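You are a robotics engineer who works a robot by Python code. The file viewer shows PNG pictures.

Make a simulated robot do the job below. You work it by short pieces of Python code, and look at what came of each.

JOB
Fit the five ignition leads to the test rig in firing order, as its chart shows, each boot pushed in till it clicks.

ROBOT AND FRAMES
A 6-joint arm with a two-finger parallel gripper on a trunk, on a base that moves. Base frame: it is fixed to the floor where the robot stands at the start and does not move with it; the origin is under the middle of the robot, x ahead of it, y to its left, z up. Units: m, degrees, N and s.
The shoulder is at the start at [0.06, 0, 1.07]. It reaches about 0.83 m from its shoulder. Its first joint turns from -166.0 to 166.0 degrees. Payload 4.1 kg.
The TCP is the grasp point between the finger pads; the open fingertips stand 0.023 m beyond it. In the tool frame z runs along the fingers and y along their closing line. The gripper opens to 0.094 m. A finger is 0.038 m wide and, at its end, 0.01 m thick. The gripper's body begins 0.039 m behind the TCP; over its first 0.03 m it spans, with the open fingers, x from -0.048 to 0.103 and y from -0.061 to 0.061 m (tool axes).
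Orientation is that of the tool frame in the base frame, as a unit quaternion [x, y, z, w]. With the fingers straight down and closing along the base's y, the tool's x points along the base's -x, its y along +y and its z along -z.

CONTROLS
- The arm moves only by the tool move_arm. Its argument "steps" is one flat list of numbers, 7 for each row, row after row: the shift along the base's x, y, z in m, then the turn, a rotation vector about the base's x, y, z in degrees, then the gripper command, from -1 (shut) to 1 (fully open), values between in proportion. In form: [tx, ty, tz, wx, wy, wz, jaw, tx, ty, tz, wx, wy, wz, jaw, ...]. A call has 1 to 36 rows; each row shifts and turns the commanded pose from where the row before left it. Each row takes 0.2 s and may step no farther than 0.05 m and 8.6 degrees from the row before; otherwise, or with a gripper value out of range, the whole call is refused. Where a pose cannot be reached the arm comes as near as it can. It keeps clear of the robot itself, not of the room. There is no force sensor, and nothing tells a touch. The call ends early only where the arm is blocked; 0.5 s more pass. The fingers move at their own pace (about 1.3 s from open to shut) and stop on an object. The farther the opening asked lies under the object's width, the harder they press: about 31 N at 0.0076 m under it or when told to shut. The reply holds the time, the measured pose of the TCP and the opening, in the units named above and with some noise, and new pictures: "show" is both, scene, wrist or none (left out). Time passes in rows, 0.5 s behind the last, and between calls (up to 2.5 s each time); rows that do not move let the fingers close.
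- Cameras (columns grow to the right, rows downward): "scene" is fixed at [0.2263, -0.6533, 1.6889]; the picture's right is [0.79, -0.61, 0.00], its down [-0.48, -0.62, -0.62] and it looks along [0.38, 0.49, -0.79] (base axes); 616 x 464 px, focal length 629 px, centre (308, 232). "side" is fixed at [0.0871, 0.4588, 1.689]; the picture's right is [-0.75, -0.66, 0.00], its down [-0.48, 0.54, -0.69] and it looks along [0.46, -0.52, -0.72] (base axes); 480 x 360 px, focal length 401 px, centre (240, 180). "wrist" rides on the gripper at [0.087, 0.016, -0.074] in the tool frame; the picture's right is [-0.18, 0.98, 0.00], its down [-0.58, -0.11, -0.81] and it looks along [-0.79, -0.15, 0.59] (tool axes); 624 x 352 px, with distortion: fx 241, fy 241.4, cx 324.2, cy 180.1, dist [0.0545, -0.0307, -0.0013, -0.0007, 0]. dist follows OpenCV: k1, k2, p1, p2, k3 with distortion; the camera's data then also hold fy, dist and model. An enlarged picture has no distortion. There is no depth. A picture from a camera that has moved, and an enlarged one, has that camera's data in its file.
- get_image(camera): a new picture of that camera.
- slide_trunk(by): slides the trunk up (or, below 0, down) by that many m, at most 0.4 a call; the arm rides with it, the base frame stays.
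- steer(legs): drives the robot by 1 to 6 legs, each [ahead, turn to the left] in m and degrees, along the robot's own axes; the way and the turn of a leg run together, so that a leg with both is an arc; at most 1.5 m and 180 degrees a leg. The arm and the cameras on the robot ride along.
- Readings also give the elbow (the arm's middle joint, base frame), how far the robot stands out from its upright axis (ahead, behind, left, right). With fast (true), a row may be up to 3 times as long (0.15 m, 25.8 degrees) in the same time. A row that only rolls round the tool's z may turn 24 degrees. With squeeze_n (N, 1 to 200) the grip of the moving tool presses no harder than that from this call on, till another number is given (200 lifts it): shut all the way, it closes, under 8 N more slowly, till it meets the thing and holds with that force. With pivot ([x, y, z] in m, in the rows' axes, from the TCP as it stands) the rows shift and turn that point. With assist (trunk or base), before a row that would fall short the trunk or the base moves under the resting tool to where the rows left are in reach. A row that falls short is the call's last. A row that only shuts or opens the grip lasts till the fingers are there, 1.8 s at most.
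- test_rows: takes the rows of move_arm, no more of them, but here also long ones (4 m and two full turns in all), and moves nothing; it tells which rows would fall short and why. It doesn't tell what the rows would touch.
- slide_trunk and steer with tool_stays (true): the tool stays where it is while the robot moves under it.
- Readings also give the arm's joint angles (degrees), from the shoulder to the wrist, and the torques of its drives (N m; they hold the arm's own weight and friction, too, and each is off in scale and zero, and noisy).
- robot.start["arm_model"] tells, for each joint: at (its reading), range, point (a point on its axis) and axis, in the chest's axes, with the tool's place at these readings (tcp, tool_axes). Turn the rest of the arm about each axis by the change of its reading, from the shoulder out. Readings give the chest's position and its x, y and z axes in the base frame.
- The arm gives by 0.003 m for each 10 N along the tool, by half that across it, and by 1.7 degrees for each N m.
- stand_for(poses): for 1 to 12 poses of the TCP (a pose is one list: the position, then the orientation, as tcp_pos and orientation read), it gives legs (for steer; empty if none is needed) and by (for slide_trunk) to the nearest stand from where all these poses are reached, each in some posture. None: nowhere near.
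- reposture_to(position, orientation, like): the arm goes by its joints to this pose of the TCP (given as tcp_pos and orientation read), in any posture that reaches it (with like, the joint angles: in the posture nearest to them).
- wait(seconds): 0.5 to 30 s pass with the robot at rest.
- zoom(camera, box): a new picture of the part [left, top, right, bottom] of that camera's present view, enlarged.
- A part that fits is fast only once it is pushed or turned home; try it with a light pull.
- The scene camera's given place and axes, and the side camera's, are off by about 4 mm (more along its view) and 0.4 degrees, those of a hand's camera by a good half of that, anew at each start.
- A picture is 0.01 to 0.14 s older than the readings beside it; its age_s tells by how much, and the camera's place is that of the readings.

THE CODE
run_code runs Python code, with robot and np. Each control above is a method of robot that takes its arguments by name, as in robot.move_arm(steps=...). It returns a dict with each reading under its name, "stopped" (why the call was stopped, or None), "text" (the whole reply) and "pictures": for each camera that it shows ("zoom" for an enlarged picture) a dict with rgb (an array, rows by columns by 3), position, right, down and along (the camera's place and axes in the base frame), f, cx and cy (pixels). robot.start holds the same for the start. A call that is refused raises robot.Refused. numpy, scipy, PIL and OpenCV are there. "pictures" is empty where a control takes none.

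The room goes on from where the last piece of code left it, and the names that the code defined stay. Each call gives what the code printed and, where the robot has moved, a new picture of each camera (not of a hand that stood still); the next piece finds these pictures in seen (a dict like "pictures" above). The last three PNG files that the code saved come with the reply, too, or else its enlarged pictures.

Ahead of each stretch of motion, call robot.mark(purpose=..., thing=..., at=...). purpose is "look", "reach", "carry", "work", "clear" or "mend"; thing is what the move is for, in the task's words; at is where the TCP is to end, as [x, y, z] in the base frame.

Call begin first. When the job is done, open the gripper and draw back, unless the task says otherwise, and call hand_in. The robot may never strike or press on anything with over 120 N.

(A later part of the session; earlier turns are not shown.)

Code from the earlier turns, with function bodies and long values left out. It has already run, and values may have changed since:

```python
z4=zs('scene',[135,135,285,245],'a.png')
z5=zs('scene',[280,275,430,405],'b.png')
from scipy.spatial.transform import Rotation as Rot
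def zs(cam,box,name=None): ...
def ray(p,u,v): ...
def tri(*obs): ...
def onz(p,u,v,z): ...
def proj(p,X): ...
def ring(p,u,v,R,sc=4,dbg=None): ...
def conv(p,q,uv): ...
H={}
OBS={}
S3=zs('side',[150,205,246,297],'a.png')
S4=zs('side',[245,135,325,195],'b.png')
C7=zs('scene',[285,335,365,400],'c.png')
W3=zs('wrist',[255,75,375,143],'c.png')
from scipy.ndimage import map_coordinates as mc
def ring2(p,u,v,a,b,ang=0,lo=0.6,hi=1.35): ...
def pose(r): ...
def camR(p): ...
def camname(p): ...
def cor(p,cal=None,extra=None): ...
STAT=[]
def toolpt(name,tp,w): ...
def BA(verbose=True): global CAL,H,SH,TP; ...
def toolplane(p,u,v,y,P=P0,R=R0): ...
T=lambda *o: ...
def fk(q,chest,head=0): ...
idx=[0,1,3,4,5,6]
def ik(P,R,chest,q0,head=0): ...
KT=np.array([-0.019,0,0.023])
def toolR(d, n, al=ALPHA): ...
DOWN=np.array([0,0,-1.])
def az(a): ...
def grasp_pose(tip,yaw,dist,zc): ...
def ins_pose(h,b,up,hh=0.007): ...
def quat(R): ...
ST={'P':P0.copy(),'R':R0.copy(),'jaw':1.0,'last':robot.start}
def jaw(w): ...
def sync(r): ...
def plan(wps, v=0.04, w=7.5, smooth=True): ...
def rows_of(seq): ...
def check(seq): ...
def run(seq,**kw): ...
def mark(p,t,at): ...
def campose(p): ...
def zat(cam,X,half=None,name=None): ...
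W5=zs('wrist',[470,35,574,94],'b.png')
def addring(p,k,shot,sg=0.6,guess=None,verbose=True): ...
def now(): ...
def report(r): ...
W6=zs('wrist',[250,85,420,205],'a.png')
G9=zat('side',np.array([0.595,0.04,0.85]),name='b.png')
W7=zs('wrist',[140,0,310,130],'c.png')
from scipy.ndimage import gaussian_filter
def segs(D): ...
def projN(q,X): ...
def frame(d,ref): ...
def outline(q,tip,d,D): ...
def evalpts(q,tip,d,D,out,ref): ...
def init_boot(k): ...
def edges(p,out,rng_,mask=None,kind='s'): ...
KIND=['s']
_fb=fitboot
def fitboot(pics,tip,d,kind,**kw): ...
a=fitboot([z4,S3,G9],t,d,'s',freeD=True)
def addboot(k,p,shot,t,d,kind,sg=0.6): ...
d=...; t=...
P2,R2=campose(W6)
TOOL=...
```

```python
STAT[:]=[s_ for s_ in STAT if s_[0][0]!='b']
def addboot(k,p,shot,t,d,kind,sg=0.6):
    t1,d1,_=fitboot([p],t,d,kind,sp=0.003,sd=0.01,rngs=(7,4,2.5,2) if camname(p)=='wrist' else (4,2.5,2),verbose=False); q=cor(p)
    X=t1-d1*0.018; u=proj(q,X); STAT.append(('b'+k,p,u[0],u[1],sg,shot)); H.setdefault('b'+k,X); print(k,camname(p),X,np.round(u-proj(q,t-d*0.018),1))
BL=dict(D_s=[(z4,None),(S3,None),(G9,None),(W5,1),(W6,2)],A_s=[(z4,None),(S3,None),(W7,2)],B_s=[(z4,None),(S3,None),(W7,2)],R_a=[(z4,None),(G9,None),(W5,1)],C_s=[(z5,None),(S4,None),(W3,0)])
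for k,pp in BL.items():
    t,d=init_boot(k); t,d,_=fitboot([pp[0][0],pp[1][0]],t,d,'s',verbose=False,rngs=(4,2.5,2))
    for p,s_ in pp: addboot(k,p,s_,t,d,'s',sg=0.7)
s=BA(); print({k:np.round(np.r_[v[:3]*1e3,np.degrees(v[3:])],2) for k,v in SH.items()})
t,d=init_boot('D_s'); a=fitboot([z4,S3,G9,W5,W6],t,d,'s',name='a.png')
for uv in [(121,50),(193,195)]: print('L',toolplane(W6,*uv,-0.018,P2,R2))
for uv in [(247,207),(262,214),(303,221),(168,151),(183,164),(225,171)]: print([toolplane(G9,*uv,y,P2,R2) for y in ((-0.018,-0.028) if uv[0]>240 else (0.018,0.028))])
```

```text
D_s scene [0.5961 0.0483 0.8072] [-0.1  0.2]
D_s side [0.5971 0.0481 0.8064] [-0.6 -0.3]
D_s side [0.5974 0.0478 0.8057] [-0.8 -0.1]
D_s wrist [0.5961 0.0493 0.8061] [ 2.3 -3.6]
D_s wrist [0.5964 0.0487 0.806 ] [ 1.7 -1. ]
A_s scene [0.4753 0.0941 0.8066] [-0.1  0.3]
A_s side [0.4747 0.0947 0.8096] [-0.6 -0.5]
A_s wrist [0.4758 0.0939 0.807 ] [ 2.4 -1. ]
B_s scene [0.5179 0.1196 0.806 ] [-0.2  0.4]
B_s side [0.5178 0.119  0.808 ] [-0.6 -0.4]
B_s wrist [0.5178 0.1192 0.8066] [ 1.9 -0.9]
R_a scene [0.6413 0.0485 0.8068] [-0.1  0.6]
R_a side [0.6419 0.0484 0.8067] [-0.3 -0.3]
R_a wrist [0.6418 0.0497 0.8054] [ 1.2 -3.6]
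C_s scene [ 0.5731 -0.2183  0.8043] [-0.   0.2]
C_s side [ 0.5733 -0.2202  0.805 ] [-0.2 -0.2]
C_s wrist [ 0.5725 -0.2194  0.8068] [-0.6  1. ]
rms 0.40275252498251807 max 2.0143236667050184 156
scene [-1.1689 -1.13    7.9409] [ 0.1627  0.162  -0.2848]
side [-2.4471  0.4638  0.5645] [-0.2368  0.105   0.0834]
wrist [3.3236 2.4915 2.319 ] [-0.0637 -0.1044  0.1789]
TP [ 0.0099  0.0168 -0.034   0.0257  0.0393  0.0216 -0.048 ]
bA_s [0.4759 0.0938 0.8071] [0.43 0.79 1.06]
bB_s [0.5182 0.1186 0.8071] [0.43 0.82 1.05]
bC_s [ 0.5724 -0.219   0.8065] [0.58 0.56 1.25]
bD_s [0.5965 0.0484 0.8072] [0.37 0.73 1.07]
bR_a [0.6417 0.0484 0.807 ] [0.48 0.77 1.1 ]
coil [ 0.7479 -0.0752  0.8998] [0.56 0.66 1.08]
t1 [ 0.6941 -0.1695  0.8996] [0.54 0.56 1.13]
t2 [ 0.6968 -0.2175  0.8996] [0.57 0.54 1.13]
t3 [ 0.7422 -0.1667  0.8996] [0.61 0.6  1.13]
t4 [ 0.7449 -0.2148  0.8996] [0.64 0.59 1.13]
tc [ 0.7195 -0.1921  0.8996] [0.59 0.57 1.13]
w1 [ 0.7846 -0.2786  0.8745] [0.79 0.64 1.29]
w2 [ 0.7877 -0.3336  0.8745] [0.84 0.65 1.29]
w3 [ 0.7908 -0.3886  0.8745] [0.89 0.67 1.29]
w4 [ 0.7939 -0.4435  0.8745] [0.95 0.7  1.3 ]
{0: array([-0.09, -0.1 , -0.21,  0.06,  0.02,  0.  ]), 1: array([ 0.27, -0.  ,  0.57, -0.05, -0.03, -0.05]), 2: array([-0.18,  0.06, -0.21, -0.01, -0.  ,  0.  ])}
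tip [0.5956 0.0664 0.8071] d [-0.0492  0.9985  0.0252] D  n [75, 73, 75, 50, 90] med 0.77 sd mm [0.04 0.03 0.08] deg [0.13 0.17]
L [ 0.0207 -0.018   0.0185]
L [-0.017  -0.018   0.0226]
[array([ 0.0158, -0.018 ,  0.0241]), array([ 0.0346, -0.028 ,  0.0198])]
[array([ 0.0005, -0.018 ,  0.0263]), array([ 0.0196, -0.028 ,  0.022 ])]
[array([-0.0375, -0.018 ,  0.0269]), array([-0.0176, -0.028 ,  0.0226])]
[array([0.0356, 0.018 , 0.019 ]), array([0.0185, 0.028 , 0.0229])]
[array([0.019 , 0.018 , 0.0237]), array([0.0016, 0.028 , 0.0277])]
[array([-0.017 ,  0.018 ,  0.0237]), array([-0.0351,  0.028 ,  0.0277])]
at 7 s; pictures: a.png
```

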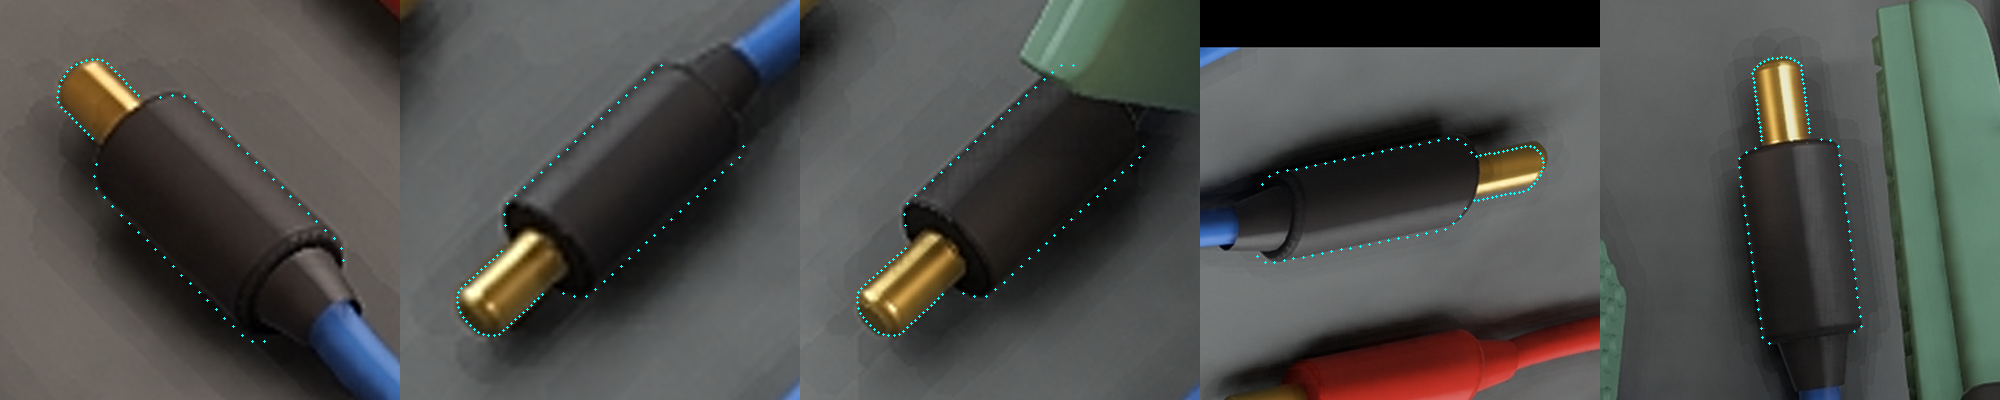

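```python
def comp(P,R):
    # command that should land on P,R, given the present tracking offset
    return P-(ST['mP']-ST['P']), (ST['mR']@ST['R'].T).T@R
tipD=np.array([0.5956,0.0664,0.8072]); 
Pg,Rg=grasp_pose(tipD,93.0,0.0361,0.8003); Pc,Rc=comp(Pg,Rg)
mark('reach','short boot of the first blue ignition lead',Pg)
seq=plan([(Pc+[0,0,0.008],Rc,jaw(0.036),0.02),(Pc,Rc,jaw(0.036),0.005)]); seq+=[(Pc,Rc,-1.0)]
r=run(seq)
Wg=zs('wrist',[255,90,395,200],'a.png'); Sg=zat('side',tipD+[0,-0.02,0.01],name='b.png')
a=fitboot([Wg,Sg],tipD,az(93),'s',name='c.png')
P,R=now(); print(R.T@(a[0]-P),R.T@a[1])
```

```text
t 8.7 stop None tcp [0.5979 0.0248 0.8299] err mm [ 0.1  0.6 -0.1] rot [0.27 0.29 0.15] w 0.014 q [15.7, 30.8, 0.0, 115.1, 52.5, 67.0, 34.9] tq [-0.03, -9.83, -0.3, -5.16, 0.4, 0.97, 0.01] chest [0.1498, 0.0002, 0.9526]
   cam-pose [0.5987 0.0244 0.8308] err mm [0.83 0.14 0.84] rot [ 0.25  0.1  -0.09]
tip [0.5966 0.0664 0.8071] d [-0.0547  0.9983  0.0177] D  n [33, 59] med 0.43 sd mm [0.08 0.08 0.17] deg [0.39 0.54]
[ 0.0086 -0.0002  0.0475] [ 0.6512 -0.0056  0.7589]
at 9 s; pictures: scene, wrist, side, a.png, b.png, c.png
```

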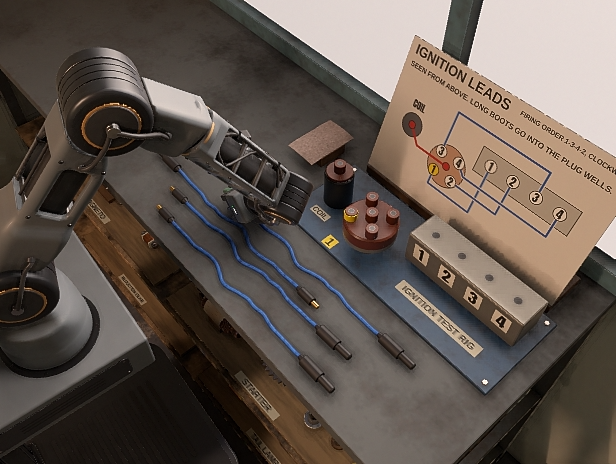

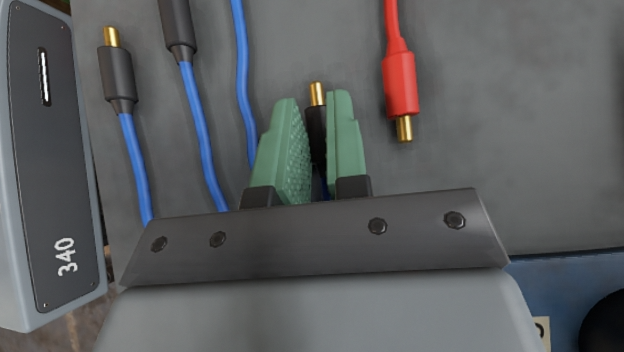

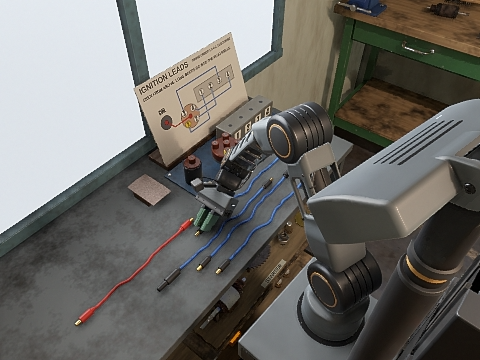

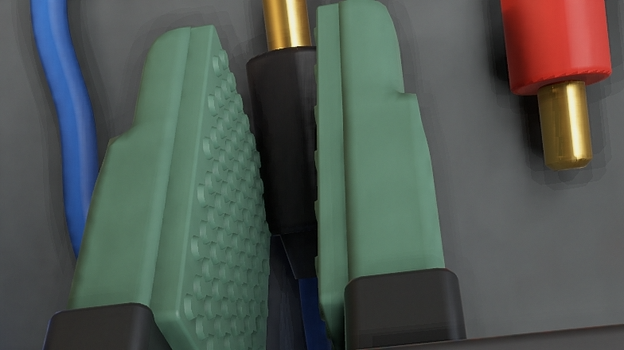

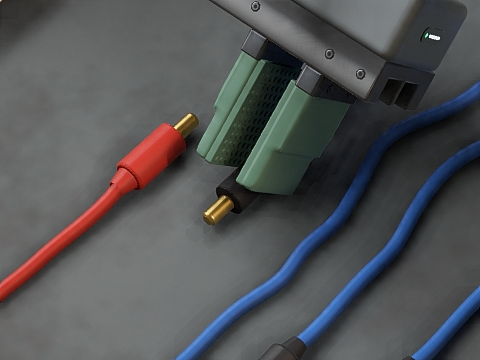

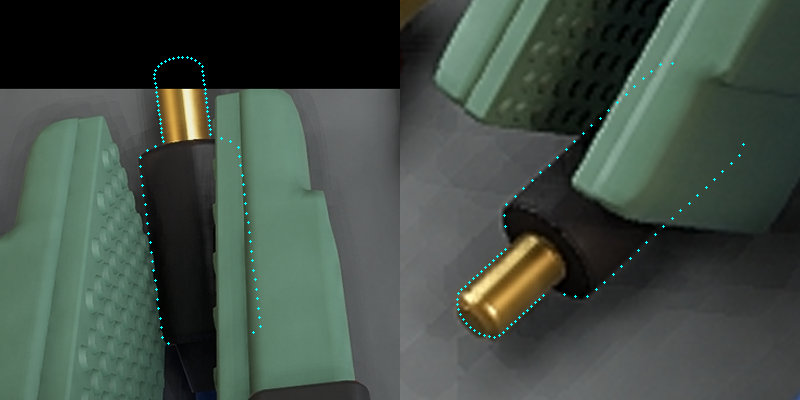

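```python
BT={'tip':np.array([0.0086,0,0.0475]),'d':np.array([0.645,0,0.764]),'kind':'s'}
def align(a,b):
    a=a/np.linalg.norm(a); v=np.cross(a,b); s_=np.linalg.norm(v)
    return np.eye(3) if s_<1e-9 else Rot.from_rotvec(v/s_*np.arctan2(s_,a@b)).as_matrix()
def boot_pose(tip,b):
    R=toolR(DOWN,-az(b)); R=align(R@BT['d'],DOWN)@R; return np.array(tip)-R@BT['tip'],R
def slerp(Ra,Rb,t): return Rot.from_rotvec(Rot.from_matrix(Rb@Ra.T).as_rotvec()*t).as_matrix()@Ra
from scipy.interpolate import PchipInterpolator
def curve(tips,fr,Rend,jw,off,v=0.03,w=7.0,jf=None):
    # flowing path of a tool point (off) through tips; fr = share of the turn done at each
    Ra=ST['R']; pts=np.array([ST['P']+Ra@off]+[np.array(t,float) for t in tips]); fr=np.r_[0,fr]
    ang=np.degrees(Rot.from_matrix(Rend@Ra.T).magnitude())
    cost=np.maximum(np.linalg.norm(np.diff(pts,axis=0),axis=1)/v,np.abs(np.diff(fr))*ang/w); cost=np.maximum(cost,0.8); u=np.r_[0,np.cumsum(cost)]
    fp=PchipInterpolator(u,pts); ff=PchipInterpolator(u,fr); n=int(np.ceil(u[-1]))
    while True:
        seq=[]
        for x in np.linspace(0,u[-1],n+1)[1:]:
            R=slerp(Ra,Rend,float(ff(x))); seq.append((fp(x)-R@off,R,jw if jf is None else jf(x/u[-1])))
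        rw=np.array(rows_of(seq)).reshape(-1,7)
        if np.linalg.norm(rw[:,:3],axis=1).max()<0.047 and np.linalg.norm(rw[:,3:6],axis=1).max()<8.4: return seq
        n+=1
tgt=H['t4']+[0,0,0.007]; Pe,Re=boot_pose(tgt,138)
seq=curve([[0.597,0.06,0.84],[0.625,-0.02,0.915],[0.70,-0.165,0.935],tgt+[0,0,0.012],tgt],[0.03,0.5,0.95,1,1],Re,-1.0,BT['tip'])
check(seq)
mark('carry','short boot of the first blue ignition lead to distributor tower 4',Pe)
r=run(seq)
```

```text
rows 18 max dq 7.5 max err 0.0 min pitch 26 end q [ 16.  21.   0. 101. -40.  26.  57.]
t 12.7 stop None tcp [ 0.7288 -0.1997  0.9478] err mm [ 1.8 -1.  -0.7] rot [-0.19  0.15 -0.01] w 0.0139 q [15.6, 21.1, 0.0, 100.8, -40.0, 26.6, 57.4] tq [-0.33, -10.61, -0.25, -7.67, -0.14, -0.4, -0.03] chest [0.1499, 0.0002, 0.9526]
   cam-pose [ 0.7294 -0.1989  0.9472] err mm [ 2.35 -0.19 -1.27] rot [-0.16  0.14  0.17]
at 13 s; pictures: scene, wrist, side
```

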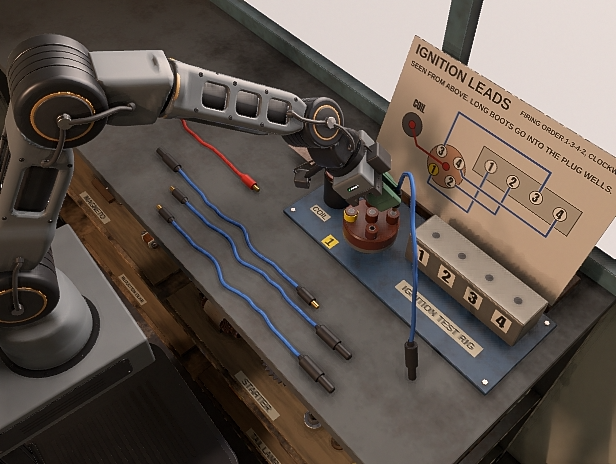

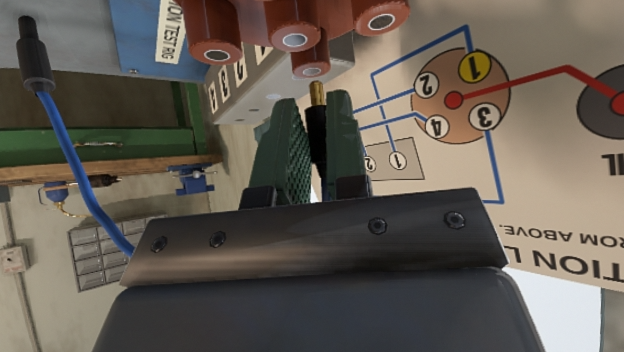

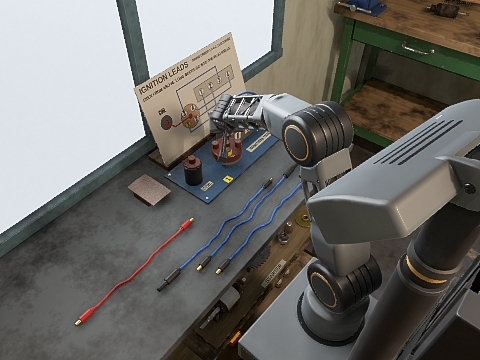

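```python
P,R=now(); tip=P+R@BT['tip']; d=R@BT['d']
Wh=zat('wrist',tip+[0,0,0.004],half=70,name='a.png'); Ch=zat('scene',tip+[0,0,0.01],name='b.png')
a=fitboot([Wh,Ch],tip,d,'s',name='c.png',rngs=(6,4,2.5,2))
print(R.T@(a[0]-P),R.T@a[1], a[0]-H['t4'])
for k in('t4','tc','t2','t3'): print(k,proj(cor(Wh),H[k]),proj(cor(Ch),H[k]))
```

```text
tip [ 0.7463 -0.2146  0.9058] d [ 0.0026 -0.0209 -0.9998] D  n [55, 51] med 0.88 sd mm [0.06 0.06 0.04] deg [0.21 0.19]
[ 0.009  -0.0001  0.0467] [ 0.6325 -0.0101  0.7745] [0.0014 0.0002 0.0061]
t4 [289.2508  89.1659] [294.7221 272.8989]
tc [215.0487 -47.7476] [168.9632 265.7715]
t2 [-129.6999   21.8182] [167.9889 363.5092]
t3 [ 598.7799 -125.0884] [169.9459 171.9231]
at 13 s; pictures: a.png, b.png, c.png
```

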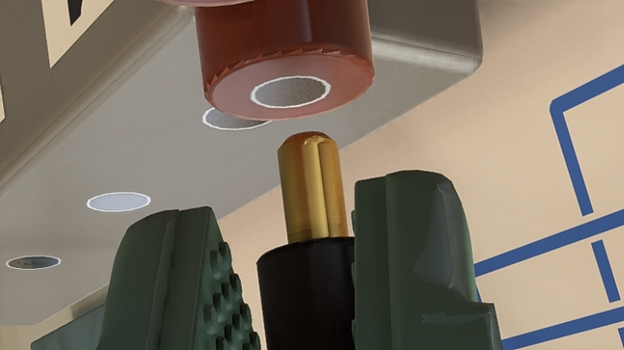

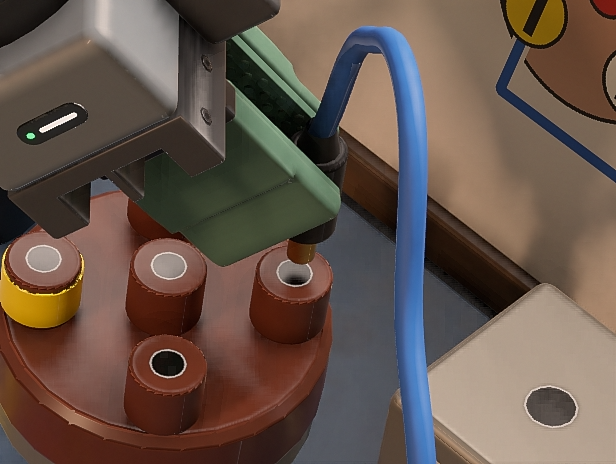

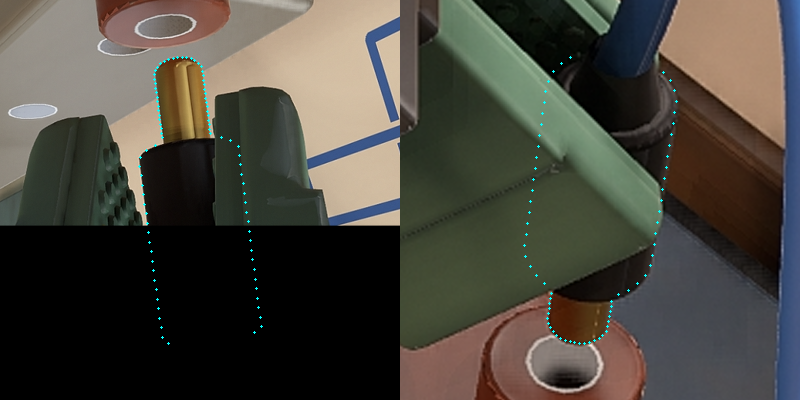

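```python
Wt=zs('wrist',[190,5,330,84],'a.png'); Wu=zs('wrist',[280,0,420,79],'b.png')
addring(Wh,'t4',3,sg=0.8); addring(Wt,'t2',3,sg=0.8); addring(Wt,'tc',3,sg=0.8); addring(Wu,'t3',3,sg=0.8)
addring(Wh,'w2',3,sg=1.0,guess=(119,202)); addring(Wh,'w3',3,sg=1.0,guess=(33,263))
P3,R3=campose(Wh)
TOOL+=[(('r1',0,0),Ch,0,0,1,P3,R3,0.014,3)][:0]
s=BA(); print({k:np.round(np.r_[v[:3]*1e3,np.degrees(v[3:])],2) for k,v in SH.items()})
a=fitboot([Wh,Ch],a[0],a[1],'s',name='c.png',rngs=(4,2.5,2))
print(R.T@(a[0]-P),R.T@a[1], a[0]-H['t4'])
```

```text
t4 [290.6138  92.5669] (29.3, 76.0) [29.8 76.6] diff [1.363  3.4009]
t2 [122.0787 224.3694] (44.2, 106.7) [ 45.2 107.3] diff [4.778  4.8669]
tc [467.5508 154.4222] (53.0, 103.5) [ 54.4 104.3] diff [1.3606 5.3211]
t3 [450.5105  99.8299] (56.0, 114.5) [ 56.8 116.2] diff [-2.2774  5.5861]
w2 [118.8158 202.173 ] (17.6, 61.4) [18.9 63.7] diff [2.6522 2.6122]
w3 [ 33.6737 262.6777] (13.9, 53.2) [13.4 55. ] diff [3.0975 2.3132]
rms 0.40298898059667765 max 2.067177433941453 168
scene [-1.299  -2.1697  7.1372] [ 0.1117  0.1823 -0.3026]
side [-2.4255  0.4494  0.7441] [-0.2052  0.1169  0.0504]
wrist [3.4108 3.1085 1.9746] [-0.0442 -0.1668  0.1476]
TP [ 0.0099  0.0169 -0.0348  0.0257  0.0393  0.0216 -0.0487]
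bA_s [0.4758 0.0932 0.8076] [0.42 0.56 0.62]
bB_s [0.5181 0.1181 0.8076] [0.41 0.59 0.63]
bC_s [ 0.5724 -0.2195  0.8072] [0.44 0.36 0.75]
bD_s [0.5964 0.0479 0.8078] [0.35 0.46 0.64]
bR_a [0.6417 0.0479 0.8075] [0.43 0.47 0.65]
coil [ 0.7479 -0.0756  0.9003] [0.42 0.35 0.57]
t1 [ 0.6941 -0.1698  0.9002] [0.36 0.29 0.56]
t2 [ 0.6968 -0.2179  0.9002] [0.35 0.29 0.56]
t3 [ 0.7422 -0.1671  0.9002] [0.4  0.29 0.56]
t4 [ 0.745  -0.2151  0.9002] [0.4  0.31 0.56]
tc [ 0.7195 -0.1925  0.9002] [0.36 0.29 0.56]
w1 [ 0.7847 -0.279   0.8752] [0.48 0.35 0.65]
w2 [ 0.7878 -0.334   0.8752] [0.49 0.39 0.65]
w3 [ 0.7909 -0.3889  0.8752] [0.52 0.43 0.66]
w4 [ 0.794  -0.4439  0.8752] [0.56 0.47 0.66]
{0: array([-0.07, -0.07, -0.19,  0.06,  0.  ,  0.02]), 1: array([ 0.27, -0.08,  0.57, -0.05, -0.04, -0.04]), 2: array([-0.13,  0.09, -0.24, -0.01, -0.01,  0.01]), 3: array([-0.07,  0.  ,  0.  ,  0.03,  0.01, -0.04])}
tip [ 0.7465 -0.2149  0.9061] d [ 0.007  -0.023  -0.9997] D  n [55, 45] med 0.86 sd mm [0.06 0.06 0.04] deg [0.21 0.18]
[ 0.0086 -0.0002  0.0466] [ 0.6288 -0.0087  0.7775] [0.0015 0.0003 0.0059]
at 13 s; pictures: a.png, b.png, c.png
```

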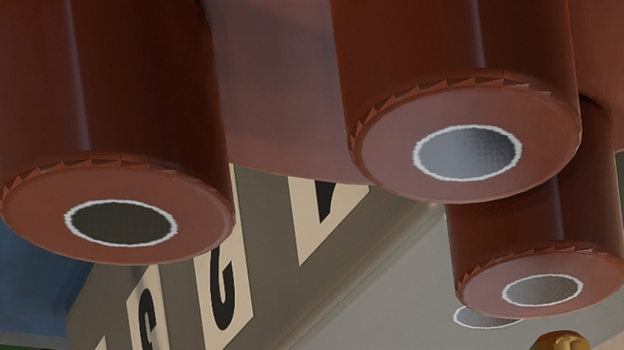

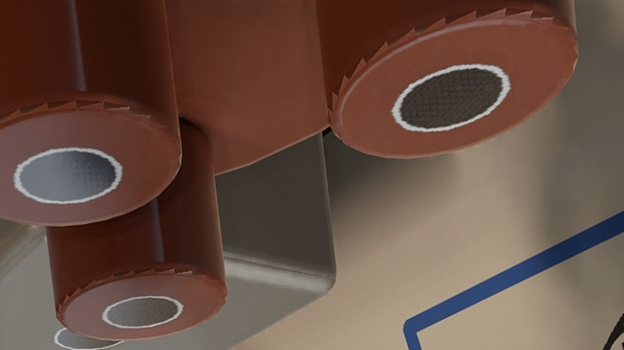

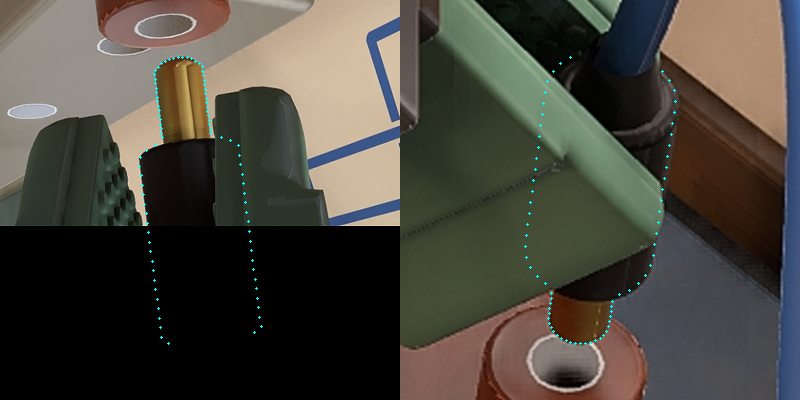

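```python
BT['tip']=R.T@(a[0]-P); BT['d']=(R.T@a[1]+BT['d'])/2; BT['d']/=np.linalg.norm(BT['d'])
def tipnow(): P,R=now(); return P+R@BT['tip'],R@BT['d']
def nudge(tip_to,fixdir=True,n=2,hold=0):
    t,d=tipnow(); dR=align(d,DOWN) if fixdir else np.eye(3)
    tc=ST['P']+ST['R']@BT['tip']+(np.array(tip_to)-t); Rn=dR@ST['R']; Pn=tc-Rn@BT['tip']
    seq=[(ST['P']+(Pn-ST['P'])*k/n,slerp(ST['R'],Rn,k/n),-1.0) for k in range(1,n+1)]
    return seq+[seq[-1]]*hold
mark('work','push the short boot into distributor tower 4',H['t4']+[0,0,-0.0136]-R@BT['tip'])
r=run(nudge(H['t4']+[0,0,0.0015]))
t,d=tipnow(); print(t-H['t4'],d)
Wh=zat('wrist',t+[0,0,0.004],half=70,name='a.png'); Ch=zat('scene',t+[0,0,0.01],name='b.png')
```

```text
t 13.9 stop None tcp [ 0.7262 -0.1998  0.9439] err mm [ 0.6 -0.3 -0.4] rot [-0.08  0.1  -0.1 ] w 0.0139 q [16.0, 21.0, 0.0, 101.3, -38.6, 26.1, 56.3] tq [0.07, -9.91, -0.14, -8.02, -0.14, -0.43, -0.04] chest [0.1498, 0.0002, 0.9526]
   cam-pose [ 0.7269 -0.1994  0.944 ] err mm [ 1.35  0.13 -0.26] rot [-0.13  0.04  0.09]
[-0.0008  0.0003  0.0024] [ 0.0022  0.     -1.    ]
at 16 s; pictures: scene, wrist, side, a.png, b.png
```

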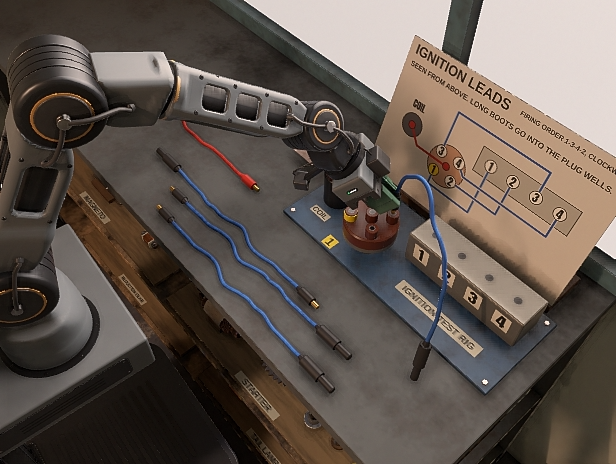

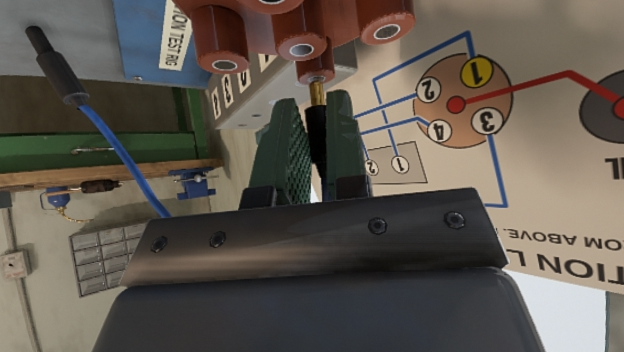

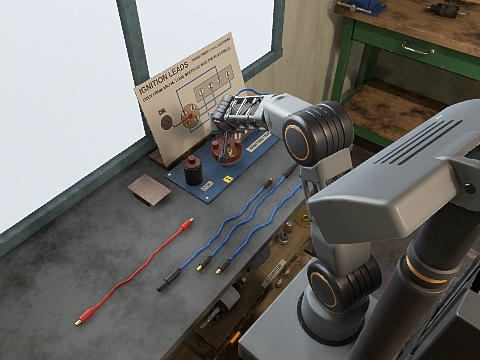

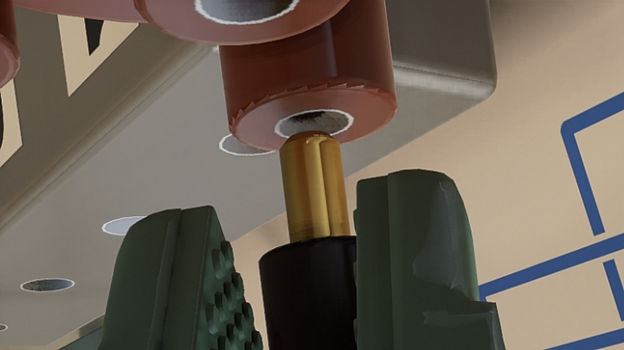

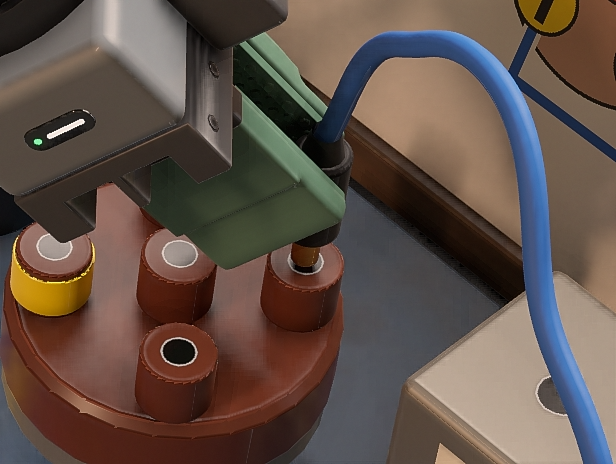

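```python
P,R=now(); print('settled err',(P-ST['P'])*1e3)
t,d=tipnow(); Wh=zat('wrist',t+[0,0,0.004],half=70); Ch=zat('scene',t+[0,0,0.01])
a=fitboot([Wh,Ch],t,d,'s',name='c.png',rngs=(4,2.5,2),sd=0.02); print(R.T@(a[0]-P),R.T@a[1], a[0]-H['t4'], t-H['t4'])
print('cmd tip',ST['P']+ST['R']@BT['tip']-H['t4'])
```

```text
settled err [ 1.3862  0.2585 -0.2654]
tip [ 0.7444 -0.215   0.9025] d [ 0.0048 -0.0053 -1.    ] D  n [55, 41] med 0.97 sd mm [0.07 0.07 0.04] deg [0.2 0.2]
[ 0.0084 -0.0003  0.047 ] [ 0.6327 -0.0066  0.7744] [-0.0005  0.0002  0.0023] [-0.0008  0.0005  0.0025]
cmd tip [-0.0022  0.0003  0.0027]
at 16 s; pictures: c.png
```

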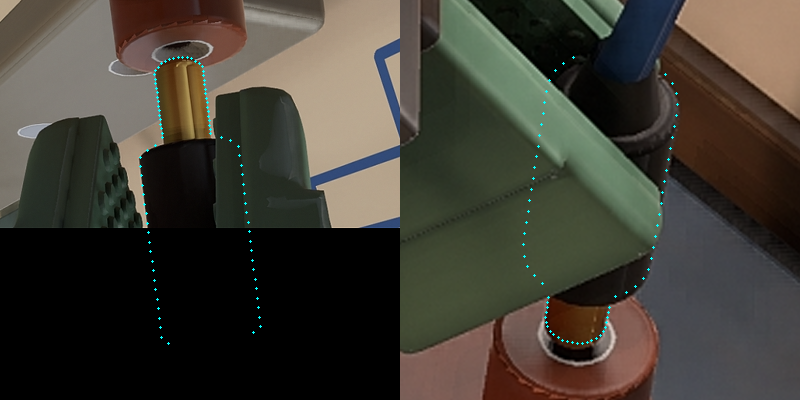

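```python
BT['tip']=R.T@(a[0]-P)
def line(dv,n,hold=0,jw=-1.0):
    seq=[(ST['P']+np.array(dv)*k/n,ST['R'],jw) for k in range(1,n+1)]; return seq+[seq[-1]]*hold
def chain(*legs,jw=-1.0):
    P=ST['P'].copy(); seq=[]
    for dv,n in legs:
        seq+=[(P+np.array(dv)*k/n,ST['R'],jw) for k in range(1,n+1)]; P=P+np.array(dv)
    return seq
r=run(chain(([0.0006,-0.0002,-0.001],1),([0,0,-0.016],5)))
t,d=tipnow(); print(t-H['t4'],d)
Wh=zat('wrist',t+[0,0,0.012],half=60,name='a.png'); Ch=zat('scene',t+[0,0,0.02],name='b.png')
```

```text
t 17.0 stop None tcp [ 0.7256 -0.1998  0.933 ] err mm [-0.6 -0.1  5.7] rot [-0.43 -0.5   0.25] w 0.0139 q [16.0, 22.0, 0.0, 102.4, -42.5, 24.0, 60.5] tq [0.56, -5.88, -0.17, -3.63, 0.08, 0.5, -0.01] chest [0.1493, 0.0005, 0.9527]
   cam-pose [ 0.7276 -0.1994  0.9318] err mm [1.41 0.33 4.52] rot [-0.4  -0.57  0.25]
[ 0.0006 -0.0001 -0.0096] [ 0.0129 -0.0044 -0.9999]
at 17 s; pictures: scene, wrist, side, a.png, b.png
```

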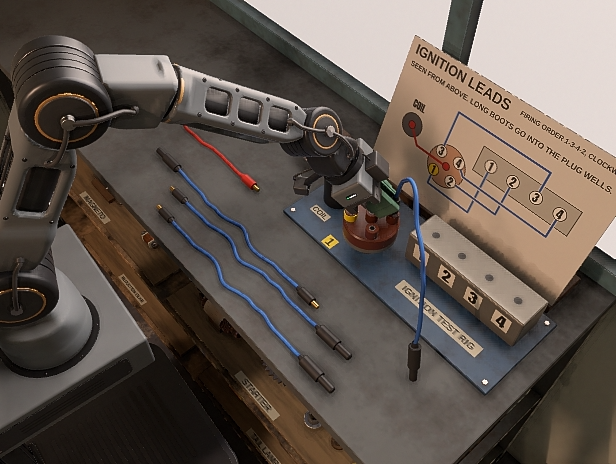

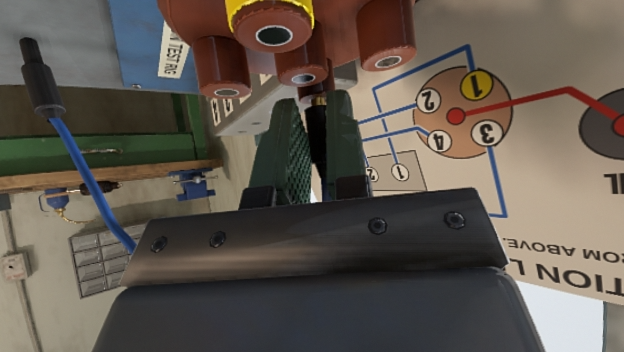

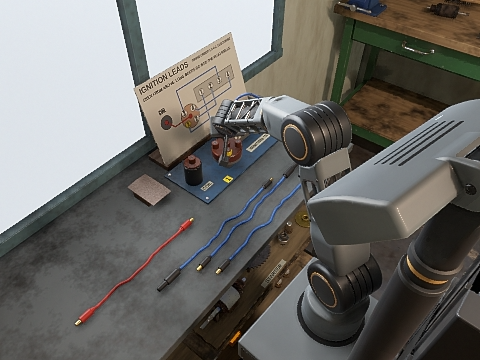

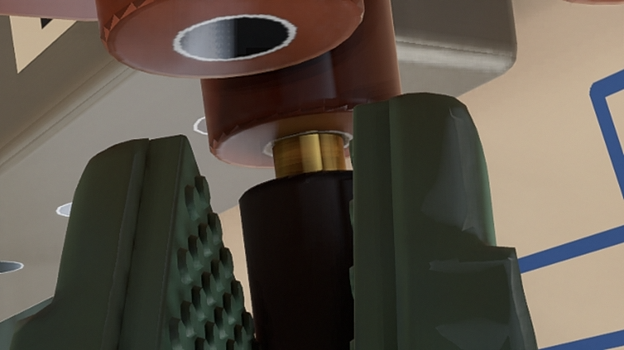

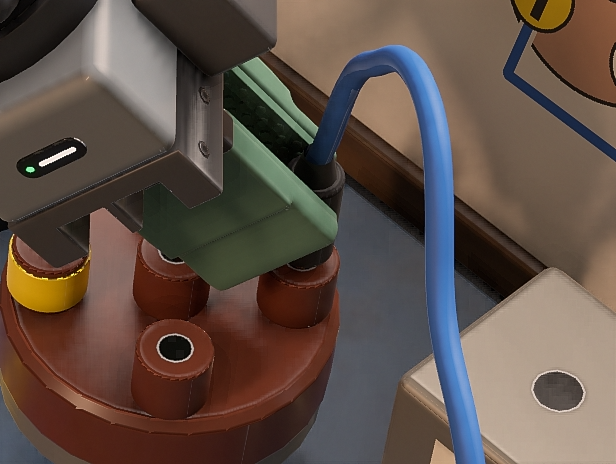

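```python
def force(r,r0):
    # tool force estimated from the change of the drive torques
    q=np.array(r['joint angles']); ch=np.array(r['chest position']); t,_=tipnow(); J=[]
    p0,R_,_=fk(q,ch); tt=p0+R_@BT['tip']
    for i in idx:
        q2=q.copy(); q2[i]+=0.01; p,Rr,_=fk(q2,ch); J.append((p+Rr@BT['tip']-tt)/np.radians(0.01))
    dt=(np.array(r['joint torques'])-np.array(r0))[idx]
    return np.linalg.lstsq(np.array(J),dt,rcond=None)[0]
TQ0=[0.07,-9.91,-0.14,-8.02,-0.14,-0.43,-0.04]
print(force(r,TQ0))
r=run(chain(([0,0,-0.007],3)))
t,d=tipnow(); print(t-H['t4'],d,force(r,TQ0))
Wh=zat('wrist',t+[0,0,0.012],half=60,name='a.png'); Ch=zat('scene',t+[0,0,0.02],name='b.png')
```

```text
[-4.1022  0.7976 -6.6901]
t 17.9 stop None tcp [ 0.7253 -0.1986  0.9282] err mm [-0.9  1.1  7.9] rot [-0.55 -0.61  0.08] w 0.0139 q [15.8, 22.5, 0.0, 102.7, -44.3, 23.5, 62.4] tq [-0.45, -4.87, 0.02, -2.91, 0.24, 0.33, 0.01] chest [0.149, 0.0006, 0.9529]
   cam-pose [ 0.7269 -0.1995  0.9277] err mm [0.72 0.17 7.39] rot [-0.58 -0.72  0.13]
[-0.     -0.0005 -0.0137] [ 0.0154 -0.0076 -0.9999] [-3.6134  2.4678 -8.4066]
at 18 s; pictures: scene, wrist, side, a.png, b.png
```

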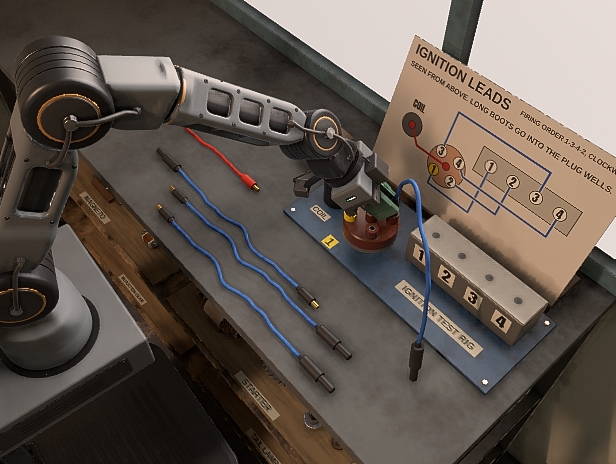

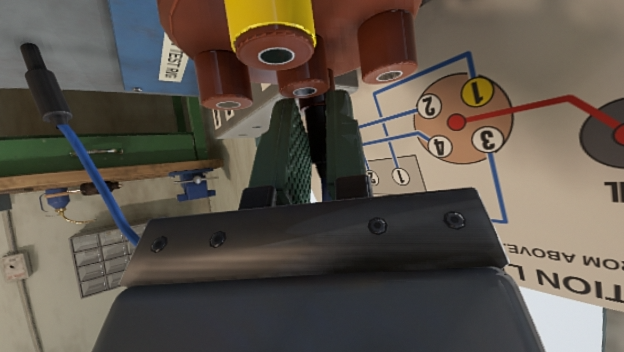

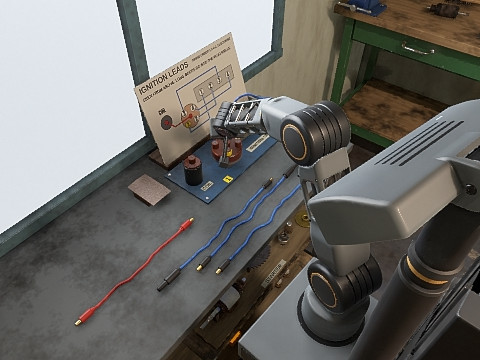

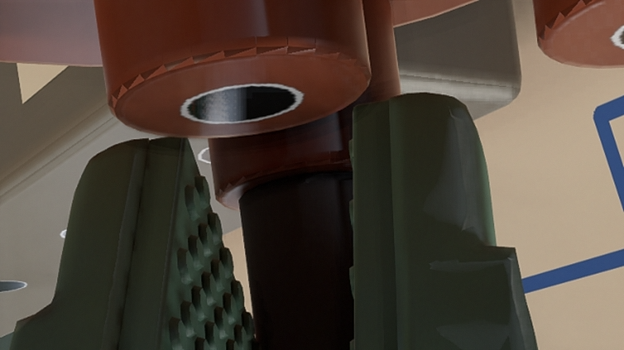

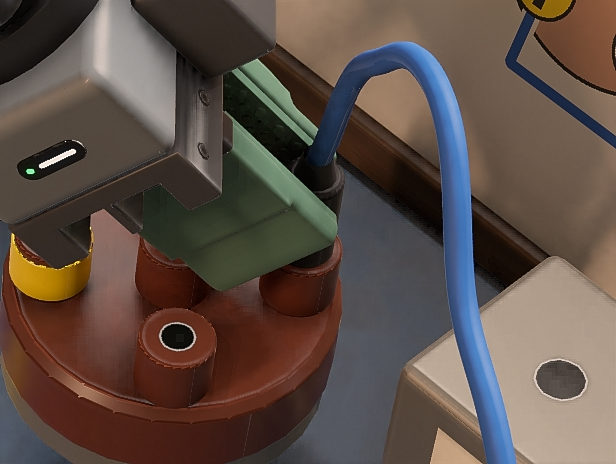

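```python
r=run(chain(([0,0,-0.005],2)))
t,d=tipnow(); print(t-H['t4'],d,force(r,TQ0))
Wh=zat('wrist',t+[0,0,0.012],half=52,name='a.png')
cz=(ST['P']+ST['R']@BT['tip']-H['t4'])[2]; print('cmd depth',cz)
mark('work','light pull on the boot in tower 4',ST['P']+[0,0,-0.010-cz])
r=run(chain(([0.0005,0,-0.010-cz],4)))
t,d=tipnow(); print(t-H['t4'],d,force(r,TQ0))
Wh=zat('wrist',t+[0,0,0.012],half=52,name='b.png')
```

```text
t 18.4 stop None tcp [ 0.7251 -0.1984  0.9279] err mm [-1.1  1.3 12.6] rot [-0.89 -0.99  0.26] w 0.0139 q [15.7, 22.5, 0.0, 103.0, -46.0, 23.1, 64.1] tq [-1.28, -1.67, -0.16, 0.54, 0.71, 0.6, 0.05] chest [0.1486, 0.0005, 0.9531]
   cam-pose [ 0.727  -0.1987  0.9276] err mm [ 0.83  0.99 12.32] rot [-0.95 -1.08  0.14]
[ 0.0003  0.0001 -0.0135] [ 0.0218 -0.014  -0.9997] [ -6.2188   5.1647 -13.6881]
cmd depth -0.026445635982210836
t 19.5 stop None tcp [ 0.7268 -0.1993  0.9286] err mm [ 0.1  0.4 -3.1] rot [0.12 0.41 0.04] w 0.0139 q [16.0, 22.5, 0.0, 101.9, -40.8, 24.8, 58.8] tq [0.2, -13.57, -0.08, -10.62, -0.51, -1.1, -0.01] chest [0.1497, 0.0006, 0.9523]
   cam-pose [ 0.7289 -0.2001  0.9274] err mm [ 2.21 -0.38 -4.3 ] rot [0.16 0.45 0.08]
[ 0.0011 -0.0005 -0.0145] [-0.005   0.0053 -1.    ] [ 0.1744 -0.2322  6.2706]
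at 20 s; pictures: scene, wrist, side, a.png, b.png
```

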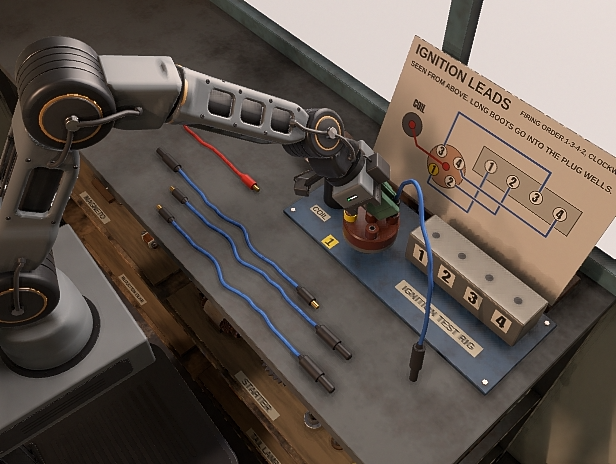

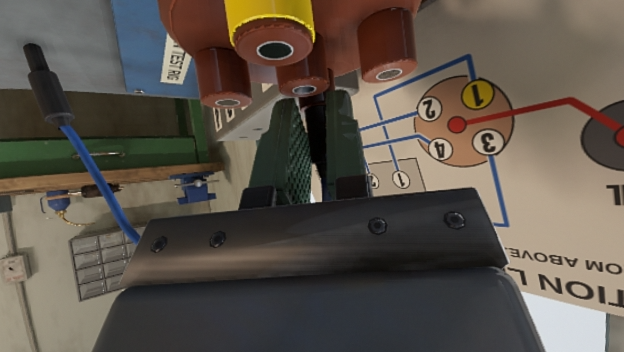

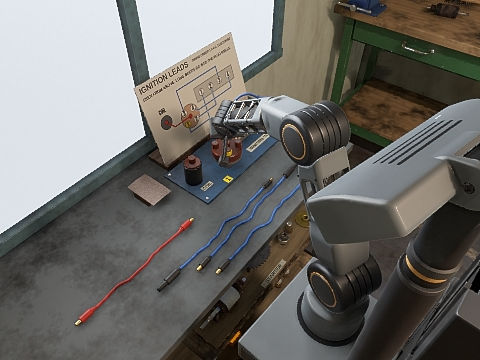

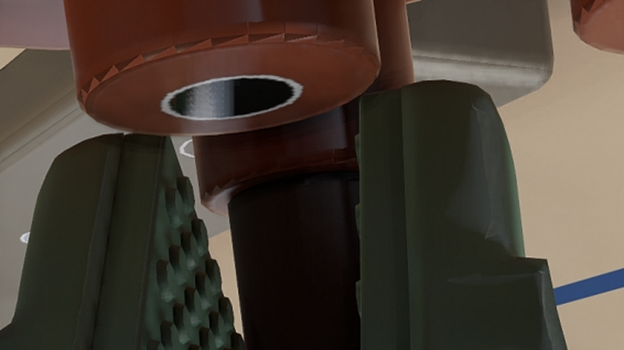

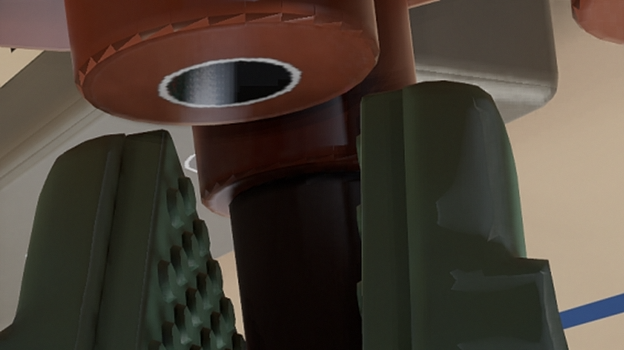

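```python
Cl=zs('scene',[365,320,468,397],'a.png'); Wl=zs('wrist',[0,30,170,126],'b.png')
sc_=robot.get_image(camera='scene')['pictures']['scene']
t0=onz(cor(sc_),414,380,0.808); c0=onz(cor(sc_),418,345,0.812); print(t0,c0)
a=fitboot([Cl,Wl],t0,(t0-c0),'l',name='c.png',rngs=(12,7,4,2.5,2))
```

```text
[ 0.609  -0.4243  0.808 ] [ 0.6526 -0.3868  0.812 ]
tip [ 0.6082 -0.4233  0.8063] d [-0.7947 -0.6056 -0.0418] D  n [60, 17] med 0.31 sd mm [0.08 0.06 0.1 ] deg [0.09 0.25]
at 20 s; pictures: a.png, b.png, c.png
```

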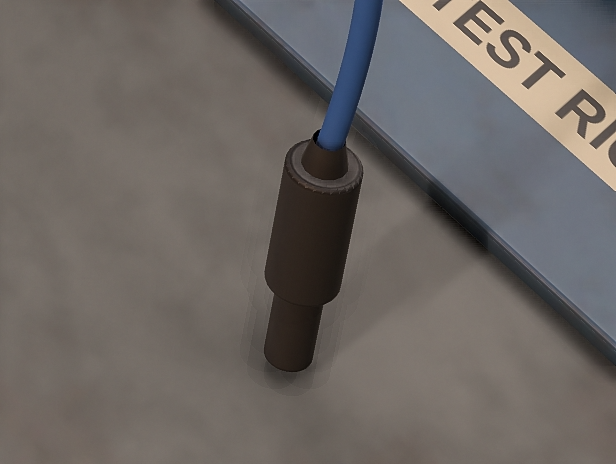

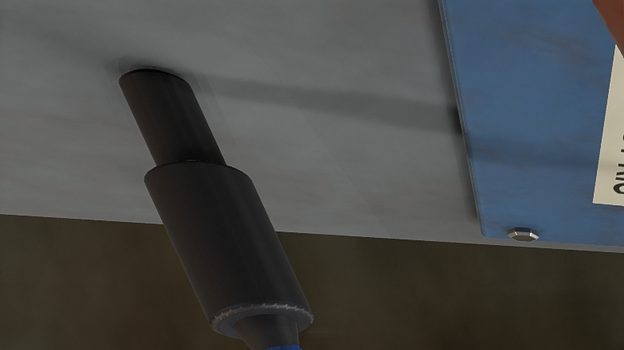

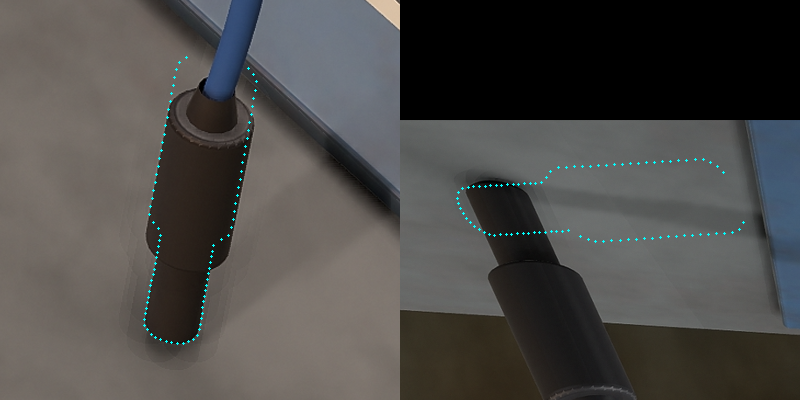

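```python
t0,e=T((Cl,288,352),(Wl,152,78)); c0,e2=T((Cl,325,165),(Wl,262,320)); print(t0,e,c0,e2,np.linalg.norm(t0-c0))
a=fitboot([Cl,Wl],t0,(t0-c0),'l',name='c.png',rngs=(7,4,2.5,2))
```

```text
[ 0.6126 -0.4199  0.8004] [0.0002741550121384622, 0.0002741550121382004] [ 0.6261 -0.4063  0.8643] [1.4969952905134482e-05, 1.4969952905152646e-05] 0.0666996689661734
tip [ 0.6125 -0.4205  0.8011] d [-0.2097 -0.2189 -0.953 ] D  n [72, 86] med 0.47 sd mm [0.04 0.06 0.06] deg [0.08 0.05]
at 20 s; pictures: c.png
```

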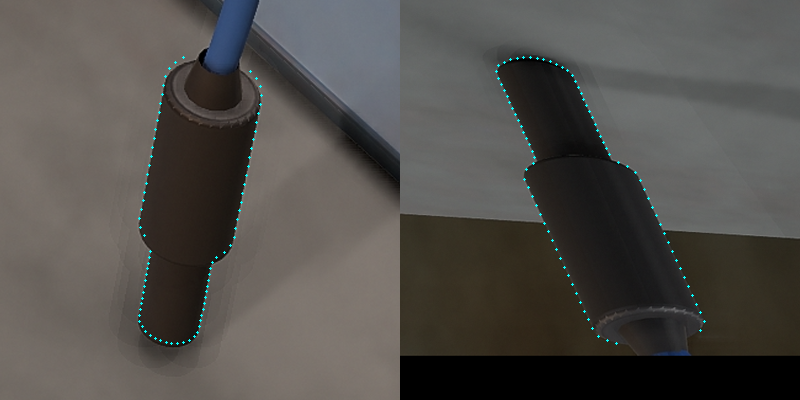

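```python
def grasp_free(tip,d,b,dist,h):
    d=np.array(d)/np.linalg.norm(d); n=-az(b); n=n-d*(n@d); n/=np.linalg.norm(n); R=toolR(d,n)
    K=np.array(tip)-d*dist+n*h; return K-R@KT,R
def release(w,dz=-0.004):
    P=ST['P']+[0,0,dz]; return [(P,ST['R'],-1.0),(P,ST['R'],jaw(w))]
LD=(a[0],a[1])
Pg,Rg=grasp_free(*LD,178,0.0276+0.031,0.010); Pp=Pg-Rg[:,2]*0.035-az(0)*0.01
zt=ST['R'][:,2]; P_=ST['P']+[0,0,-0.004]
mark('clear','short boot in distributor tower 4',P_-zt*0.05)
r=run(release(0.028)+[(P_-zt*0.012,ST['R'],jaw(0.028)),(P_-zt*0.045,ST['R'],jaw(0.028))])
seq=curve([[0.63,-0.21,0.985],[0.565,-0.34,0.95],Pp],[0.25,0.8,1],Rg,jaw(0.046),np.zeros(3),v=0.04); check(seq)
mark('reach','long boot of the first blue ignition lead',Pp)
r=run(seq)
```

```text
t 21.2 stop None tcp [ 0.7038 -0.1804  0.9639] err mm [-1.4  0.3  1.5] rot [-0.11  0.11  0.  ] w 0.0276 q [14.3, 15.3, 0.0, 106.0, -38.8, 27.8, 57.6] tq [0.23, -9.19, -0.15, -7.94, -0.12, -0.4, -0.04] chest [0.1494, 0.0007, 0.9526]
   cam-pose [ 0.7055 -0.1809  0.9609] err mm [ 0.36 -0.16 -1.54] rot [-0.18  0.13  0.17]
rows 8 max dq 26.3 max err 0.0 min pitch 23 end q [ 51.  26.   0. 101.  29.  28. -75.]
t 23.2 stop None tcp [ 0.5799 -0.3956  0.8966] err mm [-0.7  1.6  0.7] rot [ 0.06 -0.08  0.18] w 0.0459 q [51.1, 25.4, 0.0, 101.1, 29.1, 28.1, -75.5] tq [0.2, -10.86, -0.24, -6.99, 0.29, -0.63, 0.02] chest [0.1492, -0.0001, 0.9522]
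   cam-pose [ 0.5806 -0.3971  0.8964] err mm [-0.01  0.08  0.53] rot [ 0.1  -0.09  0.13]
at 23 s; pictures: scene, wrist, side
```

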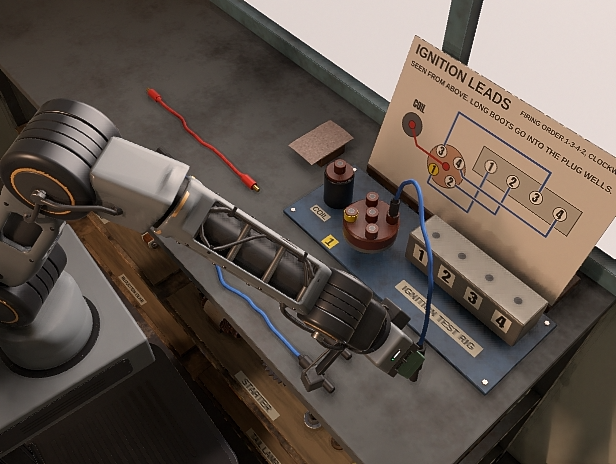

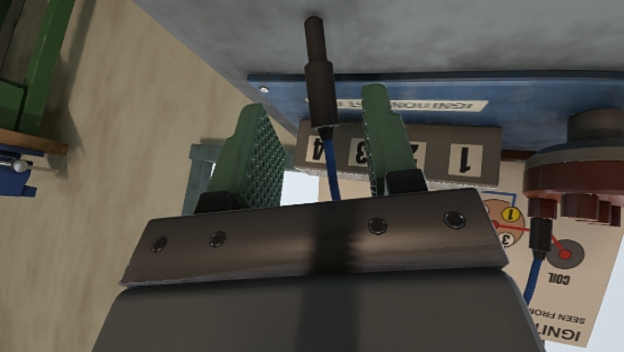

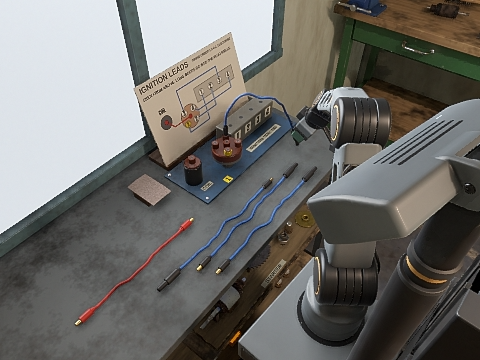

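```python
m=LD[0]-LD[1]*0.035
Wl=zat('wrist',m,half=125,name='a.png'); Cl=zat('scene',m,name='b.png'); Sl=zat('side',m)
a=fitboot([Wl,Cl,Sl],*LD,'l',name='c.png',rngs=(10,7,4,2.5,2))
```

```text
tip [ 0.6115 -0.4211  0.8015] d [-0.2063 -0.2137 -0.9549] D  n [84, 51, 43] med 0.53 sd mm [0.06 0.04 0.07] deg [0.06 0.09]
at 23 s; pictures: a.png, b.png, c.png
```

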